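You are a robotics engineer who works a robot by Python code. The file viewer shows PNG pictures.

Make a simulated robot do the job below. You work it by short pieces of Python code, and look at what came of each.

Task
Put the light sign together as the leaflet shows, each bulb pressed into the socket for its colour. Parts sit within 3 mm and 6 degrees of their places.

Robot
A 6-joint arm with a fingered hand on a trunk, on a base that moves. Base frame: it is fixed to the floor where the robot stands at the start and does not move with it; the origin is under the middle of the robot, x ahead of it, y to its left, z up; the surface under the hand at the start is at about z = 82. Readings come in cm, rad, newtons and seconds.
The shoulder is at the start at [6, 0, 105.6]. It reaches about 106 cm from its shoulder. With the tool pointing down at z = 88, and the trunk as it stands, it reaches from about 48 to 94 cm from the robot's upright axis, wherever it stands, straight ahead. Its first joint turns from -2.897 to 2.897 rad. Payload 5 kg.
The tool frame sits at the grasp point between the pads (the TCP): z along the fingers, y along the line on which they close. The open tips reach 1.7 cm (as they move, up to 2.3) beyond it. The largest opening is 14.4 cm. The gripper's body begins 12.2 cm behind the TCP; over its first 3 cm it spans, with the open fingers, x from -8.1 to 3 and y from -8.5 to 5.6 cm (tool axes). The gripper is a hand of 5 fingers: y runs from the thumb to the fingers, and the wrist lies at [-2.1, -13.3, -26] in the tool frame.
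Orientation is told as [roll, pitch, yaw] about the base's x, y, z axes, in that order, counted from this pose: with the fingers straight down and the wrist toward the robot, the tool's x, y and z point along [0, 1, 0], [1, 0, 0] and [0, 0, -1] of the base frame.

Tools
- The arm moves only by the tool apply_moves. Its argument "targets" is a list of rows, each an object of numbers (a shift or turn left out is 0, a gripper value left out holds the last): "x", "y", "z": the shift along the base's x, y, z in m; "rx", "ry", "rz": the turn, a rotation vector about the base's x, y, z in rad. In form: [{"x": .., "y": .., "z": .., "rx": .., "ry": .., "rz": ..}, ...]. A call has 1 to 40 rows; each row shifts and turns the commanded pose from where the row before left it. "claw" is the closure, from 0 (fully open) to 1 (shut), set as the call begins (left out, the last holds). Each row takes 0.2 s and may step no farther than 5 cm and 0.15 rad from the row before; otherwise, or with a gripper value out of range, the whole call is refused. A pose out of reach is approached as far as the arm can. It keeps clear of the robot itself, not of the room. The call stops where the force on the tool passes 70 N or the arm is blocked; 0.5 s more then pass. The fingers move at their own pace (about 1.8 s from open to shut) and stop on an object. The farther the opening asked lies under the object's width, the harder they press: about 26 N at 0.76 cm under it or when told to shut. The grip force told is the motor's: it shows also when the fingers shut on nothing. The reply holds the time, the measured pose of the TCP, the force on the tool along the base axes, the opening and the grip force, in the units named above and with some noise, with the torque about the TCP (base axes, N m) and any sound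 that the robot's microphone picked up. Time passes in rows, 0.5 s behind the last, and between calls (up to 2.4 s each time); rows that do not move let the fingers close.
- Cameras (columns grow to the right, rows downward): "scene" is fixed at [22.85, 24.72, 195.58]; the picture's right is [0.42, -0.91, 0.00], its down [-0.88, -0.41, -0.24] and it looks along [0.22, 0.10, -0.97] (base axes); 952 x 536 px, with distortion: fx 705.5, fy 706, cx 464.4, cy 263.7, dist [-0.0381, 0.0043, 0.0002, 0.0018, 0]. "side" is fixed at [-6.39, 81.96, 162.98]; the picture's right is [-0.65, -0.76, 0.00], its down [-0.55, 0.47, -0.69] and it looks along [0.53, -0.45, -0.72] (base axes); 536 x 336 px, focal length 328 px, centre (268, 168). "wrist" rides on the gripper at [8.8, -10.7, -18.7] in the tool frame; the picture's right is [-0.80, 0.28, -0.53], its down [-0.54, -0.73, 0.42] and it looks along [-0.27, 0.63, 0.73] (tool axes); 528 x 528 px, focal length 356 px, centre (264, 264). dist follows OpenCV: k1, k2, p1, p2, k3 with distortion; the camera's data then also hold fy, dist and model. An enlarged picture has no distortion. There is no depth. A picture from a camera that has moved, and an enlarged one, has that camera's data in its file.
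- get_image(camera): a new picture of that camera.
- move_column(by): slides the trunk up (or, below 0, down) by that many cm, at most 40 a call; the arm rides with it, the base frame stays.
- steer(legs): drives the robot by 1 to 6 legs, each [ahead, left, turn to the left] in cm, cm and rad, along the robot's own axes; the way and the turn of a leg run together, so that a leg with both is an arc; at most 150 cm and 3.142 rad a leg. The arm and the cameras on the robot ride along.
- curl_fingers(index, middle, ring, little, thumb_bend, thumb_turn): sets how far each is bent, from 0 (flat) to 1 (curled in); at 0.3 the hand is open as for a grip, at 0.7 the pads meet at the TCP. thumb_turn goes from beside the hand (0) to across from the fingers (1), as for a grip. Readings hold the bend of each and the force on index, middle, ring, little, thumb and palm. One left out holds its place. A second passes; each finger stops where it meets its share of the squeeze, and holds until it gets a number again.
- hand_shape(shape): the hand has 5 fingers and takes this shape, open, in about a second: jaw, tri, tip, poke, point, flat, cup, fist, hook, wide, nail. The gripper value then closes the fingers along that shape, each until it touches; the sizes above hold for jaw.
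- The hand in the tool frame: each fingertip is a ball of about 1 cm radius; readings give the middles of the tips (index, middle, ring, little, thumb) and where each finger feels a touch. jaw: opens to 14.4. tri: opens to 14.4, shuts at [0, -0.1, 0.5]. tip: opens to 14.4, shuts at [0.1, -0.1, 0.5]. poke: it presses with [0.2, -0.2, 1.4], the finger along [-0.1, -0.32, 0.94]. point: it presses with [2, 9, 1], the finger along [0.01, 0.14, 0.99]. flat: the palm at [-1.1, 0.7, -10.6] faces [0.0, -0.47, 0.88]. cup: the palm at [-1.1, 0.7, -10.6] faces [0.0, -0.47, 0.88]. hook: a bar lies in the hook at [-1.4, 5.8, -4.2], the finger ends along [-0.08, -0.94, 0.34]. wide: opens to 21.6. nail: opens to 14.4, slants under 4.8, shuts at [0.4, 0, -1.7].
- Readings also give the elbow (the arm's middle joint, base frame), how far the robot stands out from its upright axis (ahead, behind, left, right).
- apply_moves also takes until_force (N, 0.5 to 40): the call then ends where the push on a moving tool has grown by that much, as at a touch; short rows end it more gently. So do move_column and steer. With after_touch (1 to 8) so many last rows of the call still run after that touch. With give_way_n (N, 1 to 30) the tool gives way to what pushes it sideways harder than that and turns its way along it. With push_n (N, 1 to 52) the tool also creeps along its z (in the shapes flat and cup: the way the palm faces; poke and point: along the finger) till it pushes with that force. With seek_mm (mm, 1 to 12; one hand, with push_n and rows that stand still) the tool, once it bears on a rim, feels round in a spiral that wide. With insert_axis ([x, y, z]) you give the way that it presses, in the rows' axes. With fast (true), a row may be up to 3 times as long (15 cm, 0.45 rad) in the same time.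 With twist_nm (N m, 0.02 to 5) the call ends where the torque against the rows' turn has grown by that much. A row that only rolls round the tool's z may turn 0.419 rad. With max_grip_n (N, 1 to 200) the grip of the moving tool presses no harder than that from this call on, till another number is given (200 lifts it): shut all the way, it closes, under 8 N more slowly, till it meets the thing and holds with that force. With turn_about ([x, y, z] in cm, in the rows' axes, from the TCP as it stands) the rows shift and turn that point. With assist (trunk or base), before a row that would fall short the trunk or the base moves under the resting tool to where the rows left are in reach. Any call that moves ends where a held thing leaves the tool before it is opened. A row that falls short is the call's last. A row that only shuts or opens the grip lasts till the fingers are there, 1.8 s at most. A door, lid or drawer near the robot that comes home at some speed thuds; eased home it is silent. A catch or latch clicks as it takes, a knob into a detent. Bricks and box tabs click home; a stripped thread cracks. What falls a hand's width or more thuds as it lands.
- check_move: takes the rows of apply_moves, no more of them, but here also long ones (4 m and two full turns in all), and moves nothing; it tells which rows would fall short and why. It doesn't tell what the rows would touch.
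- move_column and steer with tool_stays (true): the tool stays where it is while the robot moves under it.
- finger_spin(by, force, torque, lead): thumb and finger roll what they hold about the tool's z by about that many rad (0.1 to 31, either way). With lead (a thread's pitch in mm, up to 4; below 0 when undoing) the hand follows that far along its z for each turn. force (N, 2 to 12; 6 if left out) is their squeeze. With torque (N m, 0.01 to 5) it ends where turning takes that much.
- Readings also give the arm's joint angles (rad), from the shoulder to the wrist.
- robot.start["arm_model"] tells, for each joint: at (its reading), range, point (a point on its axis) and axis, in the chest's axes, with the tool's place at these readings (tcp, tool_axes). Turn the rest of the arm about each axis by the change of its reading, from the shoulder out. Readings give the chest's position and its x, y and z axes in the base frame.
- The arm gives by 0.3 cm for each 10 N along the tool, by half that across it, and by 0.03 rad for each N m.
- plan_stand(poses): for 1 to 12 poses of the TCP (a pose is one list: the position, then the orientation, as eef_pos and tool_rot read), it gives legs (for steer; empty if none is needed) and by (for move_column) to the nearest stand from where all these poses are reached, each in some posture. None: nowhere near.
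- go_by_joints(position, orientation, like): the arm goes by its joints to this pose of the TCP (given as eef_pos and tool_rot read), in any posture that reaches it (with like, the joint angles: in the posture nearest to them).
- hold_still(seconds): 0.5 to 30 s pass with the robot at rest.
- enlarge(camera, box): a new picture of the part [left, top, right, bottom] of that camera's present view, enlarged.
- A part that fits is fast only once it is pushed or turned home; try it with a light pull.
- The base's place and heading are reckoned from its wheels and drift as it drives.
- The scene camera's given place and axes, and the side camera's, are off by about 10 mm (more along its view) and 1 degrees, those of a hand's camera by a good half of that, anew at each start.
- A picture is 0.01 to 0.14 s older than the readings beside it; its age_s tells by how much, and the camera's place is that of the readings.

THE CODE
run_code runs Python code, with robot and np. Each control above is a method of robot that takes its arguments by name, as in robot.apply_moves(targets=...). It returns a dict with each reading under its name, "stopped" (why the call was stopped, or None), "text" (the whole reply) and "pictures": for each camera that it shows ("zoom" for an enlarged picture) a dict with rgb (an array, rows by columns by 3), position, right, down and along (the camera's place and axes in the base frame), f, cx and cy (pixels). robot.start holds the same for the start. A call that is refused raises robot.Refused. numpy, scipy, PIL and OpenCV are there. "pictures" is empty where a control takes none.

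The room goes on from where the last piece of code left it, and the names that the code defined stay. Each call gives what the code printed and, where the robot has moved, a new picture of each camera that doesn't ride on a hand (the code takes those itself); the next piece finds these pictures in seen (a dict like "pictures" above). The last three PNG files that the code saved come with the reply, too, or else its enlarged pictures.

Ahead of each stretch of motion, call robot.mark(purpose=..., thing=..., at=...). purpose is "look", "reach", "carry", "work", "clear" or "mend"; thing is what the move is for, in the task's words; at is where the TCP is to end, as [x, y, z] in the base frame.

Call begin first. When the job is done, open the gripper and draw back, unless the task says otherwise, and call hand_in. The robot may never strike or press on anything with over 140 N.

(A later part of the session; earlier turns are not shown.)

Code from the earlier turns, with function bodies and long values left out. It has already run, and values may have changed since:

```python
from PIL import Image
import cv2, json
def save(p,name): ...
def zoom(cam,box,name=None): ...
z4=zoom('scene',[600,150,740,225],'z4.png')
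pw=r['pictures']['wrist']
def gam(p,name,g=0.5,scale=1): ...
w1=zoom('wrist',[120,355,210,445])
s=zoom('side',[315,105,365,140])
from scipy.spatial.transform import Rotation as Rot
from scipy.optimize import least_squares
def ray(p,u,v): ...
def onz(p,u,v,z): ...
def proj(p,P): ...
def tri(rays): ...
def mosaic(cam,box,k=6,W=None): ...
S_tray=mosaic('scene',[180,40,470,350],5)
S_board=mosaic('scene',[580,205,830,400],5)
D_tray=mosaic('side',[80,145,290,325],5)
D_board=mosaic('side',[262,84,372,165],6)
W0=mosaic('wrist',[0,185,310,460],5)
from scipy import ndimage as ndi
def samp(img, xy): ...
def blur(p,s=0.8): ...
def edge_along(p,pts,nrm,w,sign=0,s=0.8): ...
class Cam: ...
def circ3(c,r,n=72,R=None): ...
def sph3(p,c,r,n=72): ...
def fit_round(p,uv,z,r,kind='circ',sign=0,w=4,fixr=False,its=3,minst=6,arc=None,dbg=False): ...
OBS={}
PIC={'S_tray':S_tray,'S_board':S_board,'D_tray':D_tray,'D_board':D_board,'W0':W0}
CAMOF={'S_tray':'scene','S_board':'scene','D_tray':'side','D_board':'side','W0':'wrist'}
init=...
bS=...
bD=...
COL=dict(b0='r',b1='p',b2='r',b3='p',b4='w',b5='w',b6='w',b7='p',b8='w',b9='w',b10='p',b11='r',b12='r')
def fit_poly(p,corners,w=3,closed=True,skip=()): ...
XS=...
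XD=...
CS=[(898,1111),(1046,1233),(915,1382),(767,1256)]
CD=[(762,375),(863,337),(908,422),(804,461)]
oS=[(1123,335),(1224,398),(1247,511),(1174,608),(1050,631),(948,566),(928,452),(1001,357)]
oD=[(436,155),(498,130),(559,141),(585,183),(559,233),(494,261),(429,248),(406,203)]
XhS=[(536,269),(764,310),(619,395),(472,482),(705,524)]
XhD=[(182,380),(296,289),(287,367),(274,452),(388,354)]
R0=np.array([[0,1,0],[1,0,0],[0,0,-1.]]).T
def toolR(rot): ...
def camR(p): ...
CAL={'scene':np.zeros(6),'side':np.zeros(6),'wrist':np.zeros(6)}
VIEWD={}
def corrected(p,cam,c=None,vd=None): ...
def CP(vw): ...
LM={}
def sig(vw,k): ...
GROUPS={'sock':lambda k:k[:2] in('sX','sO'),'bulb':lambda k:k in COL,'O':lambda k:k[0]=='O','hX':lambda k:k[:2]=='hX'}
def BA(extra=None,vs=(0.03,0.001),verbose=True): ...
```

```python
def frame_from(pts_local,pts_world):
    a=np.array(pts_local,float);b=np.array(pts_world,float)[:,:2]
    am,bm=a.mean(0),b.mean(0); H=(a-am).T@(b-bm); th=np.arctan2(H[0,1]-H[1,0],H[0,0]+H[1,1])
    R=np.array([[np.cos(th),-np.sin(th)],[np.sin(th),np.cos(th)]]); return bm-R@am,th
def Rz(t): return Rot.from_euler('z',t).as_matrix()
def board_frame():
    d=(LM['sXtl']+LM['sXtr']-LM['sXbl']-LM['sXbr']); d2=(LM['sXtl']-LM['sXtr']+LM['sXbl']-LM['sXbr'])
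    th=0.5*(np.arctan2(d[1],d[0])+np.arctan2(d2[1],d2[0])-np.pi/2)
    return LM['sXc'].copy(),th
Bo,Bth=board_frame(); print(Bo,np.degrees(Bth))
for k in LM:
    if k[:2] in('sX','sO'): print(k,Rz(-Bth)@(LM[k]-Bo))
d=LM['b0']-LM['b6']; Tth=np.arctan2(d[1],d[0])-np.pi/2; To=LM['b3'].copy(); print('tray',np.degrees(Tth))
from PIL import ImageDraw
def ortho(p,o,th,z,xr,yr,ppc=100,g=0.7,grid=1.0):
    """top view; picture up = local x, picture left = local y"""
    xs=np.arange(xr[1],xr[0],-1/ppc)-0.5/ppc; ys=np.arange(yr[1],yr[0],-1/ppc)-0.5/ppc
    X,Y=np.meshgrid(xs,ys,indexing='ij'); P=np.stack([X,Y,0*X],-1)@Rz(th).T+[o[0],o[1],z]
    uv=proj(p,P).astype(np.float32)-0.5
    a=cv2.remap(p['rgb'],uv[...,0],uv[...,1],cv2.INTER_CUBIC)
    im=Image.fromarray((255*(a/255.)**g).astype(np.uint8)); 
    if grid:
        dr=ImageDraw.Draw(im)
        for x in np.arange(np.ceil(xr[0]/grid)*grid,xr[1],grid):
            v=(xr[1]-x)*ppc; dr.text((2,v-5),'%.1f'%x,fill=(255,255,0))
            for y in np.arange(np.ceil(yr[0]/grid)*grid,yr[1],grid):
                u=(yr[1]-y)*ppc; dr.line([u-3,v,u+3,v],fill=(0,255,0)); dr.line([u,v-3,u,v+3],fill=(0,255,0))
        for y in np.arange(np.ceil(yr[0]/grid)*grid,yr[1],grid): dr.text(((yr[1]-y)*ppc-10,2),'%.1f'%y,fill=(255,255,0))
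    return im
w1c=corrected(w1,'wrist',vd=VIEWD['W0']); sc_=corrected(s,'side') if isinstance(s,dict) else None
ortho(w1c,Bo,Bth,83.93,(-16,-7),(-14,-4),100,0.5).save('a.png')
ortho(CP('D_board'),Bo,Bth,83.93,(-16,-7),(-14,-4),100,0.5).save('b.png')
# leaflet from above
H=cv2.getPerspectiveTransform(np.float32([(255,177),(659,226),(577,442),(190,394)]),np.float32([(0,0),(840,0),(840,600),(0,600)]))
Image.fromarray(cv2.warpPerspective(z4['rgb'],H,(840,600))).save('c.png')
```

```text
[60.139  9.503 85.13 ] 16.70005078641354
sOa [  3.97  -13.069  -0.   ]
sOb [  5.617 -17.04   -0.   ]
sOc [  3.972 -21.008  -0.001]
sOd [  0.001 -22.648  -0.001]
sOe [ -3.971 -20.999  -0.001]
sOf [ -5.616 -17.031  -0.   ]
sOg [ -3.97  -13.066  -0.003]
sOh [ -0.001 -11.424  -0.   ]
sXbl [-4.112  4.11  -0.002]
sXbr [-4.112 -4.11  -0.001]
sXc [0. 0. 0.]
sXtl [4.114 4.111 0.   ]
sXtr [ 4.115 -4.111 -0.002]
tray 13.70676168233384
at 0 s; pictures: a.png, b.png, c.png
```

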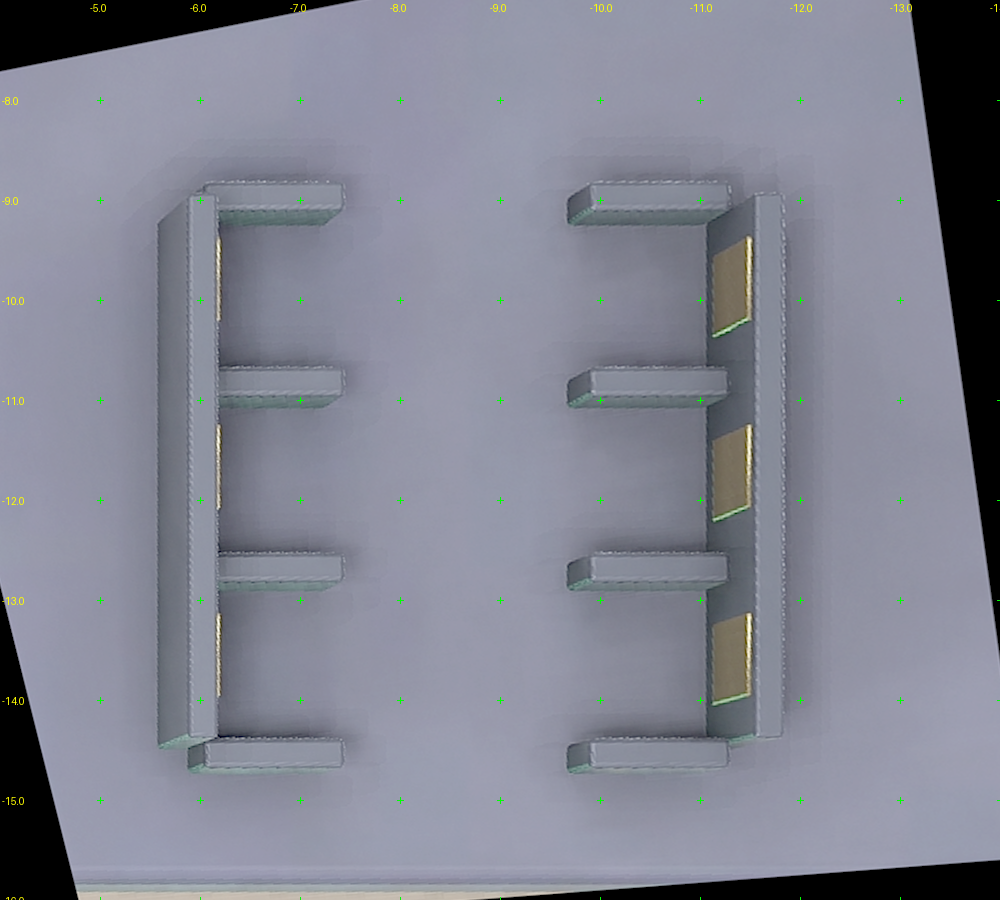

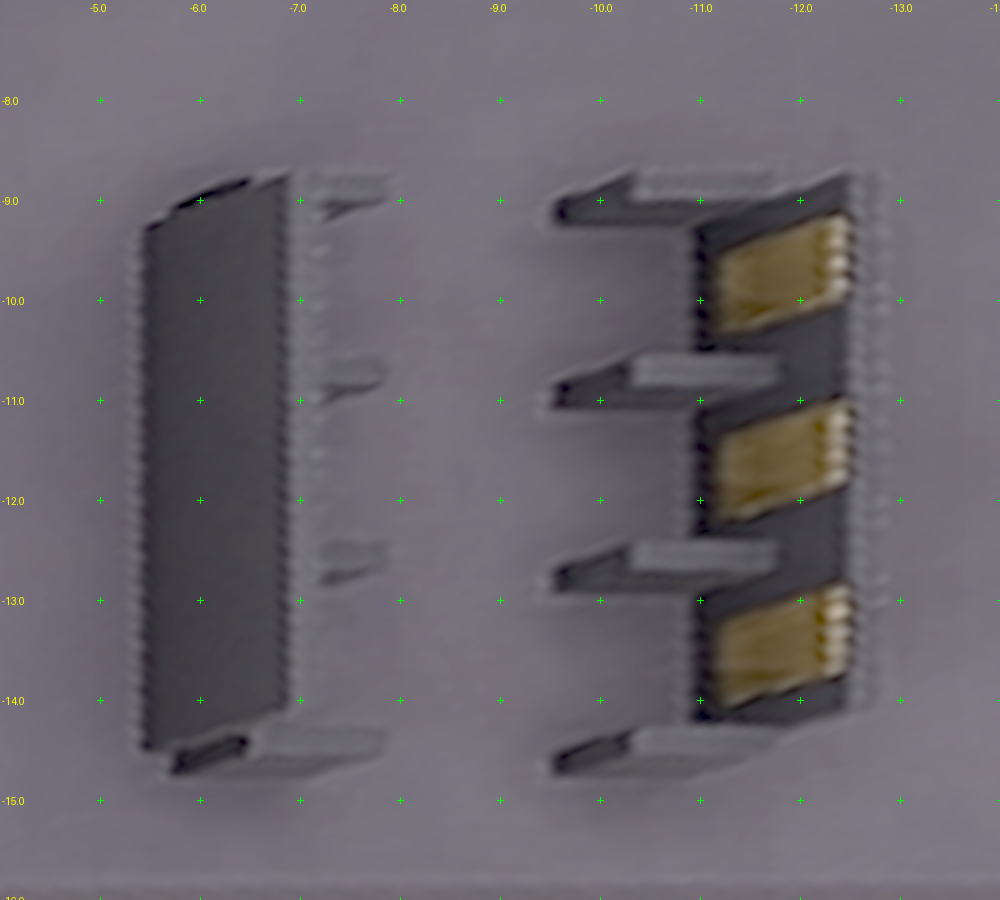

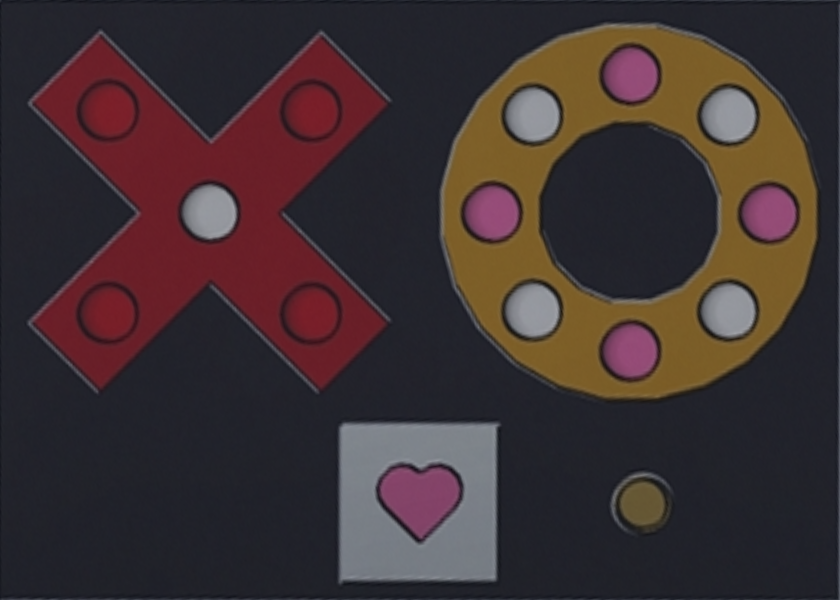

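```python
def oray(p,o,th,z,xr,yr,ppc,u,v):
    P=Rz(th)@np.array([xr[1]-v/ppc,yr[1]-u/ppc,0])+[o[0],o[1],z]
    d=P-p['position']; return p['position'],d/np.linalg.norm(d)
def toB(P): return Rz(-Bth)@(np.array(P)-Bo)
def fromB(P): return Rz(Bth)@np.array(P,float)+Bo
A=(Bo,Bth,83.93,(-16,-7),(-14,-4),100)
for nm,a,b in [('div2R base inner near',(567,408),(552,409)),('div2R top inner far',(592,367),(633,353)),('div2R top outer near',(728,394),(778,386)),('wallR top inner far',(756,194),(850,174)),('wallR base inner far',(706,222),(695,228)),('wallL base outer near',(158,749),(141,752)),('wallL top outer near',(191,736),(289,706)),('wallL top outer far',(191,196),(289,174)),('wallR top outer near',(782,737),(880,706)),('div2L top inner far',(345,367),(389,353))]:
    P,e=tri([oray(w1c,*A,*a),oray(CP('D_board'),*A,*b)]); print(nm,toB(P),np.round(e,3))
zb=corrected(zoom('scene',[205,225,365,315]),'scene'); db=corrected(zoom('side',[170,245,260,301]),'side')
gam(zb,'a.png',0.8,1.5); gam(db,'b.png',0.8,2.5)
db2=corrected(zoom('side',[200,200,290,256]),'side'); gam(db2,'c.png',0.8,2.5)
```

```text
div2R base inner near [-11.038  -9.723  -1.362] [0.013 0.013]
div2R top inner far [-10.738  -9.755  -0.738] [0.019 0.019]
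div2R top outer near [-11.063 -11.072  -0.643] [0.022 0.022]
wallR top inner far [ -9.191 -11.149  -0.14 ] [0.005 0.005]
wallR base inner far [ -9.208 -11.111  -1.329] [0.017 0.017]
wallL base outer near [-14.466  -5.619  -1.375] [0.008 0.008]
wallL top outer near [-14.447  -5.653  -0.17 ] [0.012 0.012]
wallL top outer far [-9.19  -5.656 -0.175] [0.008 0.008]
wallR top outer near [-14.471 -11.378  -0.087] [0.006 0.006]
div2L top inner far [-10.743  -7.31   -0.722] [0.018 0.018]
at 0 s; pictures: a.png, b.png, c.png
```

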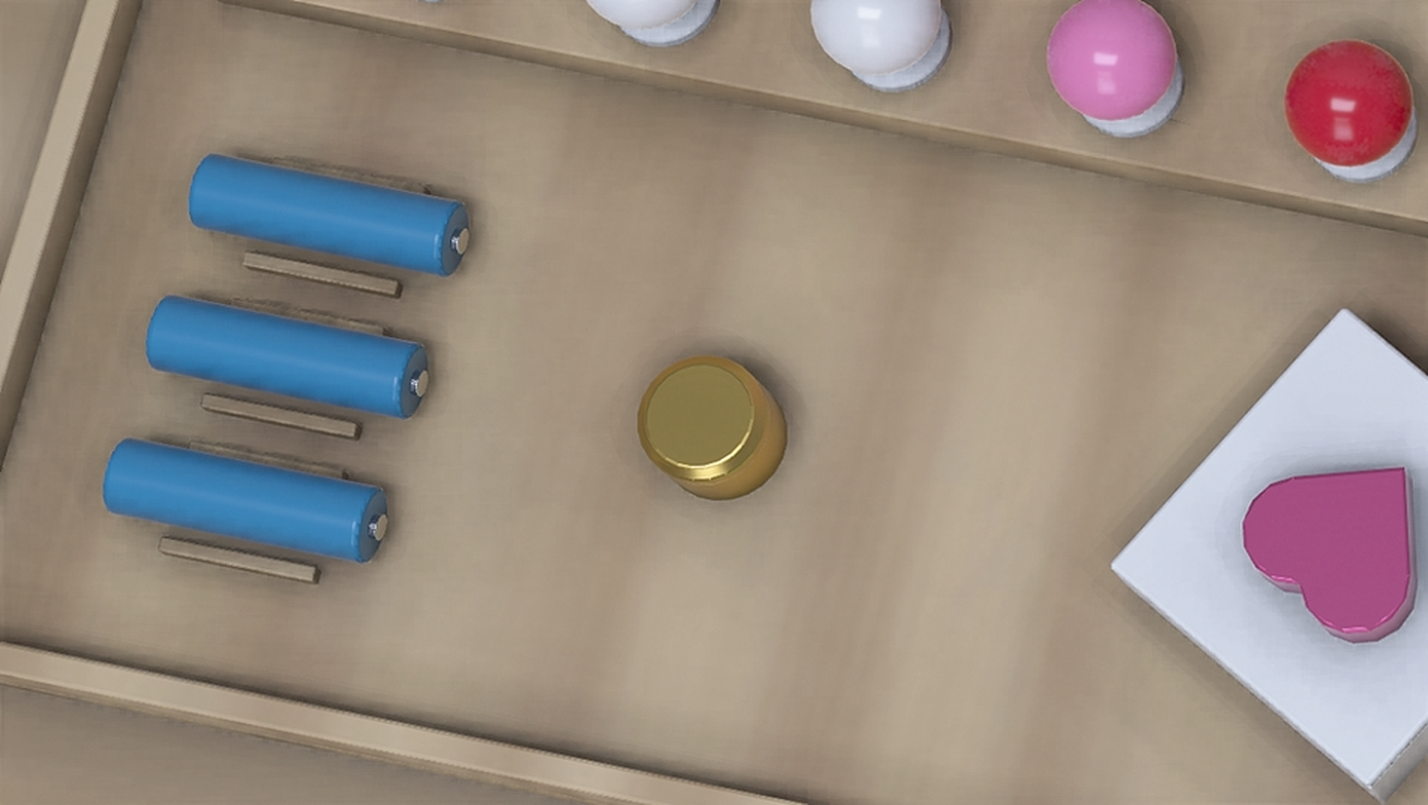

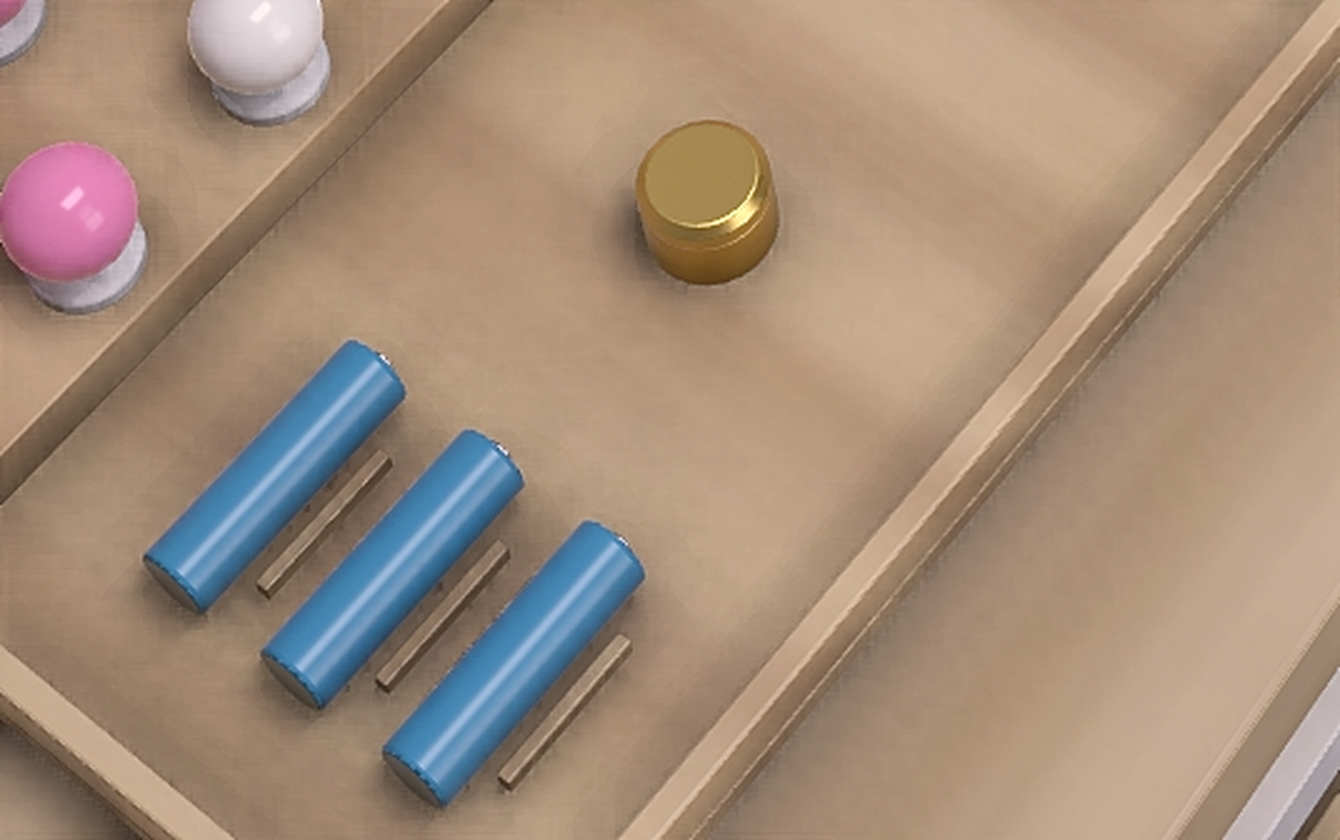

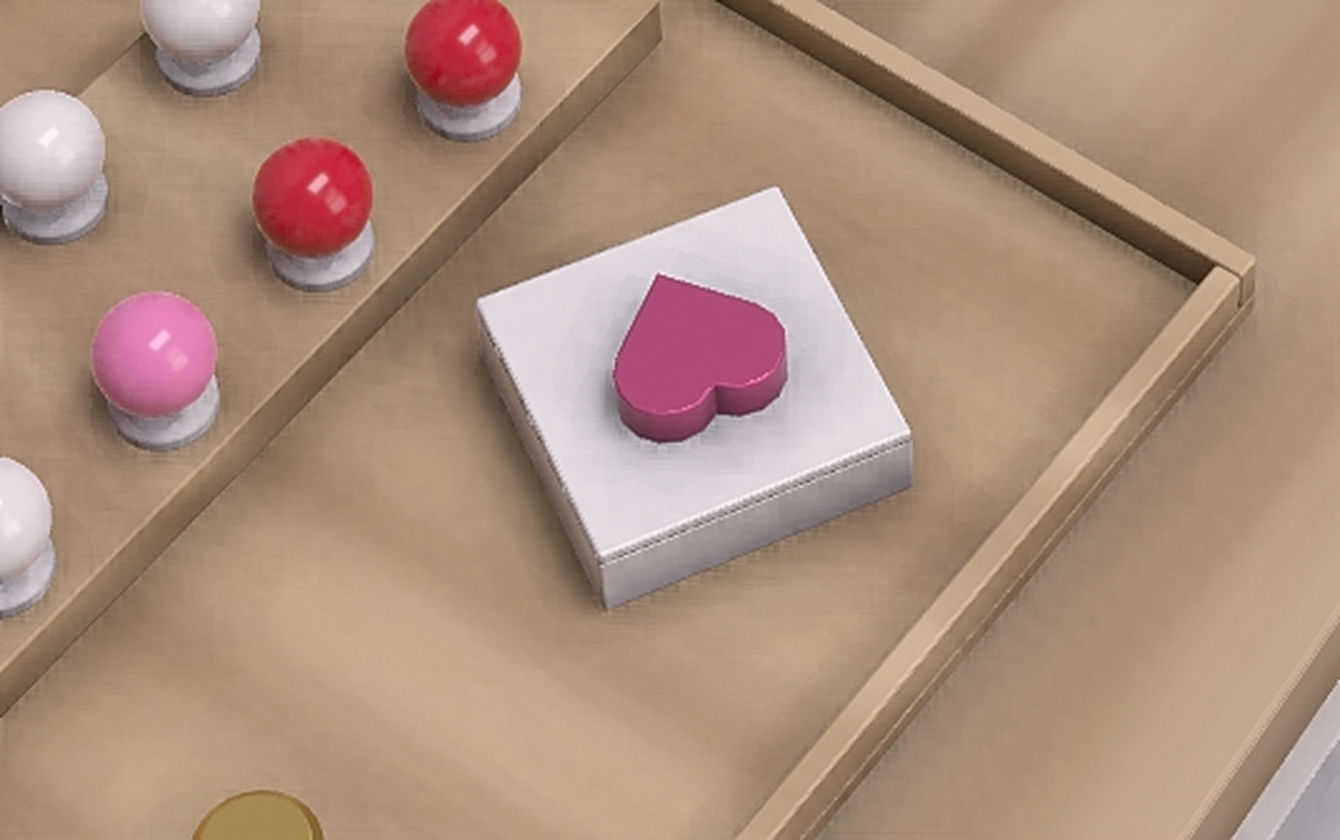

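```python
def toT(P): return Rz(-Tth)@(np.array(P)-To)
def fromT(P): return Rz(Tth)@np.array(P,float)+To
def T2(nm,*a):
    P,e=tri([ray(p,u/s,v/s) for p,s,u,v in a]); print(nm,P,'T',toT(P),np.round(e,3)); return P
ST,DT=CP('S_tray'),CP('D_tray')
T2('knob top',(zb,1.5,700,414),(db,2.5,702,175))
T2('rib1 top right',(zb,1.5,400,288),(db,2.5,386,455))
T2('rib1 top left',(zb,1.5,245,259),(db,2.5,262,587))
T2('nub1',(zb,1.5,462,241),(db,2.5,380,366))
T2('C0',(zb,1.5,1344,309),(db2,2.5,478,300))
T2('C3',(zb,1.5,1112,567),(db2,2.5,601,560))
T2('C2 top',(ST,1,915,1381),(db2,2.5,910,432))
T2('C2 base',(ST,1,919,1390),(db2,2.5,913,486))
T2('C1 top',(ST,1,1045,1233),(db2,2.5,778,187))
T2('heart tip',(zb,1.5,1404,468),(db2,2.5,659,274))
T2('heart notch',(zb,1.5,1301,584),(db2,2.5,716,385))
T2('rack near right top',(ST,1,1162,1103),(db2,2.5,658,2))
T2('rack near right base',(ST,1,1161,1112),(db2,2.5,662,40))
T2('rack near left top',(ST,1,250,925),(DT,1,443,659))
T2('rack far left top',(ST,1,316,705),(DT,1,336,579))
T2('tray near right top',(ST,1,1129,1518),(db2,2.5,1256,259))
T2('tray near left top',(ST,1,77,1304),(DT,1,611,860))
T2('tray far left top',(ST,1,454,63),(DT,1,32,379))
T2('tray far right top',(ST,1,1415,234),(DT,1,477,43))
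for i in range(12): T2('X%d'%i,(ST,1,*XS[i]),(DT,1,*XD[i]))
T2('X7 base',(ST,1,700,625),(DT,1,431,390))
T2('X9 base',(ST,1,449,579),(DT,1,312,499))
for k in ['b0','b6','b7','b12','hXc']: print(k,toT(LM[k]))
Oc=np.mean([LM['O%d'%i] for i in range(8)],0); print('Oc',Oc,toT(Oc), [round(np.degrees(np.arctan2(*(LM['O%d'%i]-Oc)[1::-1]))%45,2) for i in range(8)])
print('O outer',fit_round(ST,proj(ST,Oc),Oc[2],7.6,w=5,arc=(180,330)),'inner',fit_round(ST,proj(ST,Oc),Oc[2],3.6,w=5,arc=(0,160)))
# leaflet & table
sc0=corrected(robot.start['pictures']['scene'],'scene'); sd0=corrected(robot.start['pictures']['side'],'side')
T2('leaf TL',(sc0,1,486.5,27),(sd0,1,180,88)); T2('leaf TR',(sc0,1,788,62),(sd0,1,258,37));T2('leaf BL',(sc0,1,473,191),(sd0,1,228,168));T2('leaf BR',(sc0,1,721,222),(sd0,1,288,107))
for uv in [(102,327),(188,19),(831,100),(775,427)]: print(onz(sc0,*uv,82.3))
```

```text
knob top [35.293 64.136 84.169] T [-12.876   3.833  -1.245] [0.022 0.022]
rib1 top right [35.208 71.005 82.601] T [-11.33   10.527  -2.813] [0.015 0.015]
rib1 top left [34.455 73.89  82.732] T [-11.378  13.507  -2.682] [0.005 0.005]
nub1 [36.475 70.253 82.992] T [-10.278   9.495  -2.422] [0.004 0.004]
C0 [42.112 54.257 84.295] T [-8.591 -7.381 -1.119] [0.004 0.004]
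C3 [35.986 55.899 84.149] T [-14.154  -4.333  -1.266] [0.003 0.003]
C2 top [34.411 49.708 84.147] T [-17.151  -9.975  -1.267] [0.015 0.015]
C2 base [34.323 49.794 82.504] T [-17.216  -9.871  -2.91 ] [0.034 0.034]
C1 top [40.499 48.1   84.219] T [-11.617 -12.981  -1.195] [0.004 0.004]
heart tip [39.733 51.607 85.313] T [-11.53   -9.392  -0.101] [0.019 0.019]
heart notch [37.028 52.319 85.287] T [-13.99   -8.059  -0.127] [0.012 0.012]
rack near right top [46.176 46.755 83.514] T [ -6.421 -15.632  -1.9  ] [0.023 0.023]
rack near right base [46.074 46.839 82.431] T [ -6.5   -15.527  -2.983] [0.013 0.013]
rack near left top [38.646 76.786 84.117] T [-6.621 15.328 -1.298] [0.028 0.028]
rack far left top [46.464 78.882 83.749] T [ 1.471 15.511 -1.665] [0.006 0.006]
tray near right top [33.448 41.63  83.445] T [-20.001 -17.595  -1.969] [0.023 0.023]
tray near left top [25.052 75.618 83.543] T [-20.104  17.415  -1.871] [0.109 0.109]
tray far left top [69.81  86.626 83.593] T [25.987 17.503 -1.821] [0.019 0.019]
tray far right top [78.231 52.726 83.551] T [ 26.136 -17.427  -1.863] [0.035 0.035]
X0 [63.461 83.152 83.871] T [18.996 15.633 -1.543] [0.004 0.004]
X1 [66.911 81.136 83.765] T [21.87  12.857 -1.649] [0.034 0.034]
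X2 [63.603 75.651 83.861] T [17.357  8.311 -1.553] [0.004 0.004]
X3 [69.037 72.409 83.774] T [21.868  3.874 -1.64 ] [0.041 0.041]
X4 [66.977 68.919 83.72 ] T [19.04   0.972 -1.694] [0.026 0.026]
X5 [61.573 72.221 83.664] T [14.572  5.46  -1.75 ] [0.043 0.043]
X6 [58.324 66.821 83.679] T [10.136  0.984 -1.735] [0.032 0.032]
X7 [54.897 68.893 83.761] T [ 7.297  3.809 -1.653] [0.022 0.022]
X8 [58.087 74.34  83.792] T [11.687  8.345 -1.622] [0.039 0.039]
X9 [52.78  77.523 83.712] T [ 7.286 12.695 -1.702] [0.041 0.041]
X10 [54.742 80.986 83.78 ] T [10.012 15.594 -1.634] [0.003 0.003]
X11 [60.205 77.867 83.665] T [14.58  11.27  -1.749] [0.034 0.034]
X7 base [54.982 69.043 82.329] T [ 7.415  3.934 -3.085] [0.066 0.066]
X9 base [52.729 77.652 82.419] T [ 7.267 12.832 -2.995] [0.004 0.004]
b0 [ 0.001 13.55   0.001]
b6 [  0.001 -13.539  -0.004]
b7 [-5.016 11.28  -0.006]
b12 [ -5.012 -11.275   0.001]
hXc [14.561  8.349 -1.654]
Oc [64.812 58.832 83.782] [14.546 -8.314 -1.632] [np.float64(13.75), np.float64(13.75), np.float64(13.71), np.float64(13.73), np.float64(13.73), np.float64(13.72), np.float64(13.7), np.float64(13.74)]
O outer (array([1087.04 ,  481.934]), np.float64(7.638605901148031), np.float64(0.35342254042859317), 22) inner (array([1087.171,  482.057]), np.float64(3.62468785710633), np.float64(0.38753044810010384), 22)
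leaf TL [ 75.572  46.727 108.872] T [ 22.131 -22.625  23.458] [0.074 0.074]
leaf TR [ 88.271   6.631 108.466] T [ 24.968 -64.588  23.052] [0.221 0.221]
leaf BL [61.546 42.112 82.427] T [  7.412 -23.785  -2.987] [0.08 0.08]
leaf BR [74.586  1.97  81.85 ] T [ 10.568 -65.873  -3.564] [0.045 0.045]
[14.414 87.607 82.3  ]
[ 70.065 104.408  82.3  ]
[104.12   -7.991  82.3  ]
[ 46.196 -17.313  82.3  ]
at 0 s; pictures: none, as the robot has not moved
```

```python
AM=robot.start['arm_model']; J=[0,1,3,4,5,6]
q0=np.array(AM['at']); AX=np.array(AM['axis']); PT=np.array(AM['point']); RG=np.array(AM['range'])
def fk(q,chest):
    R=np.eye(3);t=np.zeros(3); pts=[]
    for j in J:
        a=AX[j]/np.linalg.norm(AX[j]); pts.append(R@PT[j]+t+chest)
        Rj=Rot.from_rotvec(a*(q[j]-q0[j])).as_matrix()
        t=t+R@(PT[j]-Rj@PT[j]); R=R@Rj
    return R@np.array(AM['tcp'])+t+chest, R@np.array(AM['tool_axes']).T, pts
def ik(P,R,q,chest):
    q=np.array(q,float)
    def f(x):
        qq=q.copy();qq[J]=x;p,r,_=fk(qq,chest)
        return np.r_[p-P,20*Rot.from_matrix(r@R.T).as_rotvec()]
    s=least_squares(f,q[J]); q[J]=s.x; return q,np.abs(s.fun).max()
def track(way,q,chest,n=12,show=True):
    """way: list of (name,pos,yaw deg)"""
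    p,r,_=fk(q,chest); yaw=np.degrees(Rot.from_matrix(r@R0.T).as_euler('xyz')[2])
    for nm,P,y in way:
        mn6=9; mx=0
        for s in np.linspace(0,1,n+1)[1:]:
            q2,e=ik(p+(np.array(P)-p)*s,toolR([0,0,np.radians(yaw+(y-yaw)*s)]),q,chest); mx=max(mx,np.abs(q2-q).max()); q=q2; mn6=min(mn6,abs(q[5]))
        p=np.array(P,float);yaw=y
        if show: print('%-10s'%nm,np.round(q[J],2),'err %.2f min|q6| %.2f maxstep %.2f'%(e,mn6,mx),'elbow',fk(q,chest)[2][2].round(0), 'LIMIT' if ((q<RG[:,0]-1e-6)|(q>RG[:,1]+1e-6))[J].any() else '')
    return q
for base in [(-7.3,24)]:
  ch=np.array([*base,105.4])
  for by in [103.7,-76.3]:
    print(base,by)
    q=track([('bat',(33,72,84),by),('holder',(51,-2,86),by+3)],q0,ch)
  q=track([('cover',(38,52,84),75),('holder',(51,-2,86),-73),('knob',(35,64,84),40),('pin',(54,-11,86),0),('X',(61,75,84),13.7),('Xb',(60,9.5,85),16.7),('O',(65,59,84),13.7),('Ob',(65,-7,85),16.7),('b0',(45.5,76.6,85.4),13.7),('b12',(46.5,51,85.4),13.7),('Od',(66.6,-12,87),16.7),('Ob',(70.4,-5,87),16.7)],q0,ch)
rs=[robot.get_image(camera='side') for i in range(2)]
print(rs[0].keys()); print(rs[0]['text'])
```

```text
(-7.3, 24) 103.7
bat        [-0.73  0.49  1.81  0.7   0.84 -1.98] err 0.00 min|q6| 0.58 maxstep 0.17 elbow [ 14.  37. 135.] 
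holder     [ 0.58  0.9   1.06 -0.31  2.08 -3.21] err 0.00 min|q6| 0.90 maxstep 0.25 elbow [ 24.   7. 124.] LIMIT
(-7.3, 24) -76.3
bat        [-1.12  0.85  1.21 -1.03  1.96  1.91] err 0.00 min|q6| 0.67 maxstep 0.49 elbow [ 11.  50. 126.] 
holder     [ 0.29  0.35  1.97 -1.16  0.77  1.52] err 0.00 min|q6| 0.77 maxstep 0.24 elbow [ 14.  19. 137.] 
cover      [-0.37  0.22  2.23  0.95  0.66 -2.05] err 0.00 min|q6| 0.57 maxstep 0.16 elbow [  9.  28. 139.] 
holder     [ 0.29  0.35  1.97 -1.16  0.77  1.52] err 0.00 min|q6| 0.05 maxstep 2.17 elbow [ 14.  19. 137.] 
knob       [-0.83  0.22  2.23 -1.03  0.11  1.07] err 0.00 min|q6| 0.11 maxstep 0.36 elbow [  6.  32. 139.] 
pin        [ 0.72  0.53  1.7  -2.13 -0.65  1.94] err 0.00 min|q6| 0.02 maxstep 1.34 elbow [ 15.  10. 134.] 
X          [-0.74  0.87  1.18 -3.52 -0.68  4.21] err 0.00 min|q6| 0.14 maxstep 0.62 elbow [ 20.  44. 125.] LIMIT
Xb         [ 0.39  0.48  1.81 -2.08 -0.58  1.87] err 0.00 min|q6| 0.20 maxstep 0.47 elbow [ 17.  16. 135.] 
O          [-0.51  0.69  1.48 -3.48 -0.43  3.89] err 0.00 min|q6| 0.23 maxstep 0.31 elbow [ 21.  36. 130.] LIMIT
Ob         [ 0.6   0.79  1.29 -2.17 -0.89  2.02] err 0.00 min|q6| 0.26 maxstep 0.36 elbow [ 22.   8. 128.] 
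b0         [-0.94  0.6   1.6  -3.78 -0.66  4.63] err 0.00 min|q6| 0.13 maxstep 0.87 elbow [ 12.  43. 132.] LIMIT
b12        [-0.55  0.21  2.2  -4.11 -0.25  4.48] err 0.00 min|q6| 0.25 maxstep 0.07 elbow [  8.  30. 139.] LIMIT
Od         [ 0.64  0.9   1.05 -2.19 -1.05  2.14] err 0.00 min|q6| 0.10 maxstep 0.92 elbow [ 23.   6. 124.] 
Ob         [ 0.53  0.87  1.09 -2.24 -0.95  2.21] err 0.00 min|q6| 0.95 maxstep 0.01 elbow [ 24.   9. 125.] 
dict_keys(['stopped', 'text', 'taken', 'pictures'])
taken
at 0 s; pictures: none, as the robot has not moved
```

```python
for base,cz in [((-7.3,24),90),((-8.5,28),86)]:
  ch=np.array([*base,cz]); print('=====',base,cz)
  for by in [103.7,-76.3]:
    q=track([('bat',(33,72,84),by),('holder',(51,-2,86),by+3)],q0,ch)
  q=track([('cover',(38,52,84),75),('holder',(51,-2,86),-73),('knob',(35,64,84),40),('pin',(54,-11,86),0),('X',(61,75,84),13.7),('Xb',(60,9.5,85),16.7),('O',(65,59,84),13.7),('Ob',(65,-7,85),16.7),('b0',(45.5,76.6,85.4),13.7),('b12',(46.5,51,85.4),13.7),('Od',(66.6,-12,87),16.7),('Ob',(70.4,-5,87),16.7)],q0,ch)
p=zoom('side',[300,0,536,336],'a.png')
```

```text
===== (-7.3, 24) 90
bat        [-0.73  0.3   1.69  0.4   1.12 -1.74] err 0.00 min|q6| 0.70 maxstep 0.15 elbow [  9.  33. 123.] 
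holder     [ 0.58  0.81  0.84 -0.63  2.6  -3.43] err 0.00 min|q6| 1.18 maxstep 0.30 elbow [ 22.   8. 112.] LIMIT
bat        [-1.12  0.72  1.05 -1.32  2.4   1.52] err 0.00 min|q6| 0.71 maxstep 0.47 elbow [ 10.  48. 114.] 
holder     [ 0.29  0.15  1.82 -0.98  1.06  1.07] err 0.00 min|q6| 1.06 maxstep 0.26 elbow [  7.  21. 124.] 
cover      [-0.37 -0.04  2.09  0.48  0.95 -1.63] err 0.00 min|q6| 0.70 maxstep 0.14 elbow [  1.  25. 126.] 
holder     [ 0.29  0.15  1.82 -0.98  1.06  1.07] err 0.00 min|q6| 0.56 maxstep 0.32 elbow [  7.  21. 124.] 
knob       [-0.83 -0.04  2.09 -0.31  0.53  0.13] err 0.00 min|q6| 0.53 maxstep 0.18 elbow [  0.  26. 126.] 
pin        [ 0.72  0.36  1.55  0.33  0.95 -1.29] err 0.00 min|q6| 0.52 maxstep 0.22 elbow [ 11.  13. 122.] 
X          [-0.74  0.74  1.01 -0.66  0.99  0.42] err 0.00 min|q6| 0.57 maxstep 0.27 elbow [ 18.  42. 114.] 
Xb         [ 0.39  0.29  1.67  0.36  0.87 -1.26] err 0.00 min|q6| 0.59 maxstep 0.21 elbow [ 11.  19. 123.] 
O          [-0.51  0.53  1.34 -0.46  0.76  0.23] err 0.00 min|q6| 0.61 maxstep 0.15 elbow [ 17.  34. 119.] 
Ob         [ 0.6   0.65  1.13  0.26  1.18 -1.44] err 0.00 min|q6| 0.63 maxstep 0.19 elbow [ 19.  10. 116.] 
b0         [-0.94  0.43  1.46 -0.82  0.95  0.75] err 0.00 min|q6| 0.56 maxstep 0.32 elbow [  9.  39. 120.] 
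b12        [-0.55 -0.03  2.04 -0.53  0.62  0.42] err 0.00 min|q6| 0.62 maxstep 0.07 elbow [  1.  25. 125.] 
Od         [ 0.64  0.82  0.8   0.17  1.37 -1.46] err 0.00 min|q6| 0.56 maxstep 0.31 elbow [ 21.   7. 111.] 
Ob         [ 0.53  0.79  0.86  0.17  1.27 -1.33] err 0.00 min|q6| 1.27 maxstep 0.01 elbow [ 23.  10. 112.] 
===== (-8.5, 28) 86
bat        [-0.66  0.22  1.68  0.34  1.24 -1.79] err 0.00 min|q6| 0.71 maxstep 0.17 elbow [  7.  35. 120.] 
holder     [ 0.62  0.91  0.57 -1.12  3.14 -3.9 ] err 0.85 min|q6| 1.32 maxstep 0.45 elbow [ 22.  10. 105.] LIMIT
bat        [-1.08  0.59  1.15 -1.35  2.4   1.46] err 0.00 min|q6| 0.71 maxstep 0.45 elbow [  8.  48. 113.] 
holder     [ 0.36  0.19  1.67 -0.93  1.12  0.9 ] err 0.00 min|q6| 1.12 maxstep 0.22 elbow [  7.  24. 120.] 
cover      [-0.27 -0.08  2.03  0.39  1.12 -1.69] err 0.00 min|q6| 0.71 maxstep 0.15 elbow [ -2.  28. 122.] 
holder     [ 0.36  0.19  1.67 -0.93  1.11  0.9 ] err 0.00 min|q6| 0.68 maxstep 0.30 elbow [  7.  24. 120.] 
knob       [-0.73 -0.14  2.09 -0.2   0.63 -0.1 ] err 0.00 min|q6| 0.63 maxstep 0.15 elbow [ -3.  27. 122.] 
pin        [ 0.76  0.44  1.33  0.24  1.11 -1.28] err 0.00 min|q6| 0.64 maxstep 0.20 elbow [ 11.  15. 116.] 
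X          [-0.69  0.66  1.04 -0.62  1.02  0.32] err 0.00 min|q6| 0.68 maxstep 0.25 elbow [ 17.  44. 112.] 
Xb         [ 0.45  0.34  1.5   0.28  1.02 -1.28] err 0.00 min|q6| 0.71 maxstep 0.19 elbow [ 11.  21. 118.] 
O          [-0.44  0.49  1.31 -0.4   0.83  0.08] err 0.00 min|q6| 0.73 maxstep 0.13 elbow [ 16.  36. 115.] 
Ob         [ 0.64  0.78  0.82  0.15  1.39 -1.44] err 0.00 min|q6| 0.75 maxstep 0.22 elbow [ 20.  12. 108.] 
b0         [-0.88  0.34  1.49 -0.77  0.98  0.64] err 0.00 min|q6| 0.68 maxstep 0.34 elbow [  7.  40. 118.] 
b12        [-0.45 -0.09  2.   -0.41  0.7   0.18] err 0.00 min|q6| 0.70 maxstep 0.07 elbow [ -2.  28. 122.] 
Od         [ 0.68  1.11  0.21  0.01  1.7  -1.45] err 0.43 min|q6| 0.68 maxstep 0.58 elbow [23.  7. 98.] 
Ob         [ 0.57  1.1   0.21 -0.02  1.67 -1.34] err 0.09 min|q6| 1.67 maxstep 0.01 elbow [26. 10. 99.]
at 0 s; pictures: a.png
```

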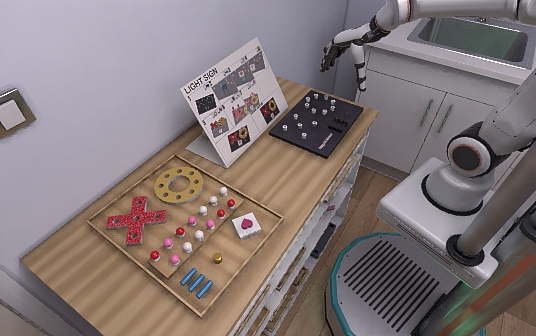

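```python
LOG=[]
def show(r,extra=True):
    LOG.append({k:v for k,v in r.items() if k!='pictures'})
    global last; last=r
    print('t',r['t'],'pos',r['eef_pos'],'rot',r['tool_rot'],'F',r['wrist_force'],'T',r['wrist_torque'],'w',r['grip_width'],'gf',r['finger_force'],'stopped:',r['stopped'])
    known={'stopped','text','t','eef_pos','tool_rot','wrist_force','wrist_torque','grip_width','finger_force','shape','bend','finger forces','fingertips','joint angles','elbow','trunk travel left (down, up)','robot x, y, heading','stands out','chest position','chest axes','pictures'}
    if extra: print('  tips',r['fingertips'][0],r['fingertips'][4],'mid',r['fingertips'][1],'ff',r['finger forces'],'q',r['joint angles'])
    o={k:v for k,v in r.items() if k not in known}
    if o: print('  ',o)
    return r
robot.mark(purpose='reach',thing='battery',at=[36,72.7,84])
r=show(robot.steer(legs=[[-6,20,0]])); print(r['robot x, y, heading'],r['chest position'],r['chest axes'])
r=show(robot.move_column(by=-11)); print(r['robot x, y, heading'],r['chest position'],r['chest axes'])
r=show(robot.hand_shape(shape='tip')); print(r['text'])
```

```text
t 1.9 pos [46.34, 19.8, 104.85] rot [-0.003, 0.0, -0.001] F [0.7, -0.2, 0.3] T [-0.03, 0.02, -0.01] w 14.39 gf 0.1 stopped: None
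  tips [0.91, 8.15, 0.44] [0.03, -8.28, 0.29] mid [-1.64, 8.08, 0.62] ff [0.0, 0.0, 0.0, 0.1, 0.1, 0.0] q [0.087, -0.3, 0.0, 2.199, -0.087, 0.696, -0.328]
[-5.89, 20.53, 0.001] [-6.15, 20.55, 105.54] [[1.0, 0.0009, -0.0003], [-0.0009, 1.0, -0.0004], [0.0003, 0.0004, 1.0]]
t 3.9 pos [46.44, 19.76, 93.91] rot [-0.003, 0.0, -0.001] F [-0.7, 0.2, 0.5] T [0.0, -0.01, 0.01] w 14.39 gf 0.2 stopped: None
  tips [0.91, 8.15, 0.44] [0.03, -8.28, 0.29] mid [-1.64, 8.08, 0.62] ff [0.0, 0.0, 0.0, 0.0, 0.0, 0.1] q [0.087, -0.302, 0.0, 2.201, -0.087, 0.696, -0.326]
[-5.89, 20.53, 0.001] [-6.3, 20.54, 94.62] [[1.0, 0.0009, -0.0003], [-0.0009, 1.0, -0.0004], [0.0003, 0.0004, 1.0]]
t 4.8 pos [46.42, 19.76, 93.88] rot [-0.003, 0.0, -0.002] F [-0.2, -0.1, 0.4] T [0.0, 0.0, -0.04] w 13.99 gf 0.1 stopped: None
  tips [0.12, 7.62, 0.54] [0.03, -8.28, 0.29] mid [-1.09, -0.51, -6.09] ff [0.1, 0.1, 0.0, 0.0, 0.0, 0.0] q [0.087, -0.302, 0.0, 2.201, -0.089, 0.696, -0.323]
t: 4.8
eef_pos: [46.42, 19.76, 93.88]
tool_rot: [-0.003, 0.0, -0.002]
wrist_force: [-0.2, -0.1, 0.4]
wrist_torque: [0.0, 0.0, -0.04]
grip_width: 13.99
finger_force: 0.1
shape: tip
bend: [0.32, 0.9, 0.94, 0.93, 0.31, 0.97]
finger forces: [0.1, 0.1, 0.0, 0.0, 0.0, 0.0]
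fingertips: [[0.12, 7.62, 0.54], [-1.09, -0.51, -6.09], [-3.62, -1.0, -7.56], [-5.03, -1.24, -7.99], [0.03, -8.28, 0.29]]
joint angles: [0.087, -0.302, 0.0, 2.201, -0.089, 0.696, -0.323]
elbow: [-6.89, 21.55, 129.39]
trunk travel left (down, up): [-35.5, 23.5]
robot x, y, heading: [-5.89, 20.53, 0.001]
stands out: [61.5, 31.9, 31.9, 31.9]
chest position: [-6.3, 20.55, 94.62]
chest axes: [[1.0, 0.0009, -0.0003], [-0.0009, 1.0, -0.0004], [0.0003, 0.0004, 1.0]]
at 5 s; pictures: scene, side
```

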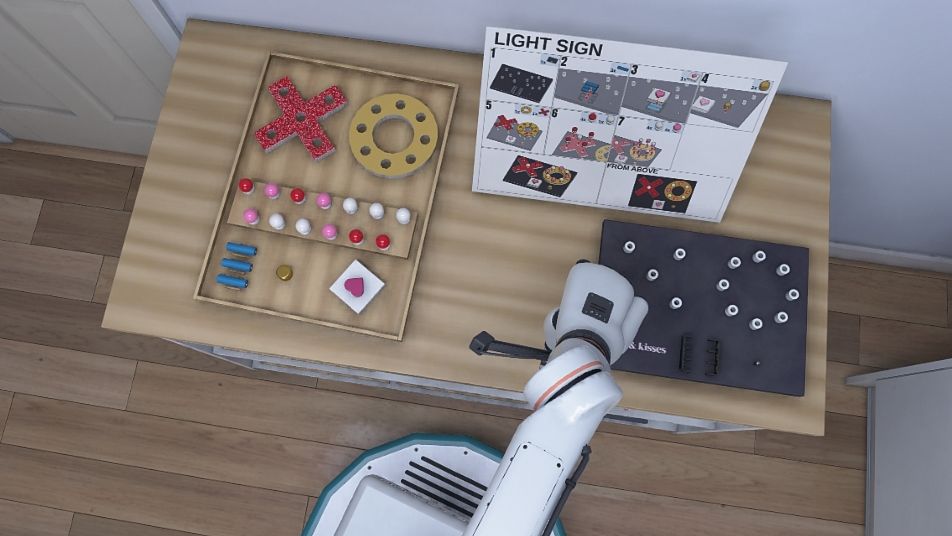

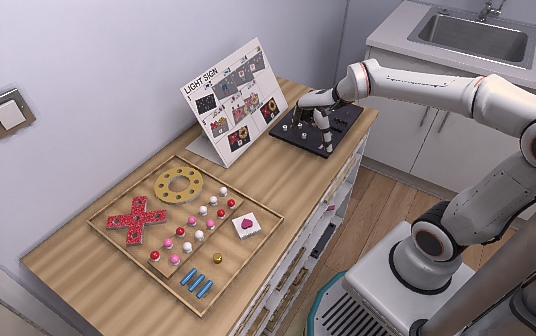

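```python
def wpic(name=None,sc=2):
    p=robot.get_image(camera='wrist')['pictures']['wrist']
    if name: gam(p,name,0.85,sc)
    return p
p=wpic('a.png'); print({k:v for k,v in p.items() if k!='rgb'})
R=toolR(last['tool_rot']); print(R.T@(p['position']-last['eef_pos']), R.T@camR(p))
R=toolR(robot.start['tool_rot']); print(R.T@(pw['position']-robot.start['eef_pos']), R.T@camR(pw))
S_board2=mosaic('scene',[640,235,815,395],5); gam(S_board2,'b.png',0.8)
h=zoom('side',[285,75,375,160]); gam(h,'c.png',0.8,2)
```

```text
{'position': array([ 35.72,  28.58, 112.62]), 'right': array([ 0.284, -0.795,  0.536]), 'down': array([-0.725, -0.544, -0.422]), 'along': array([ 0.627, -0.269, -0.731]), 'f': 355.7, 'cx': 264.0, 'cy': 264.0, 'age_s': 0.035}
[  8.742 -10.718 -18.766] [[-0.796 -0.544 -0.265]
 [ 0.286 -0.724  0.628]
 [-0.534  0.423  0.732]]
[  8.781 -10.848 -18.758] [[-0.797 -0.543 -0.266]
 [ 0.285 -0.725  0.627]
 [-0.533  0.423  0.733]]
at 5 s; pictures: a.png, b.png, c.png
```

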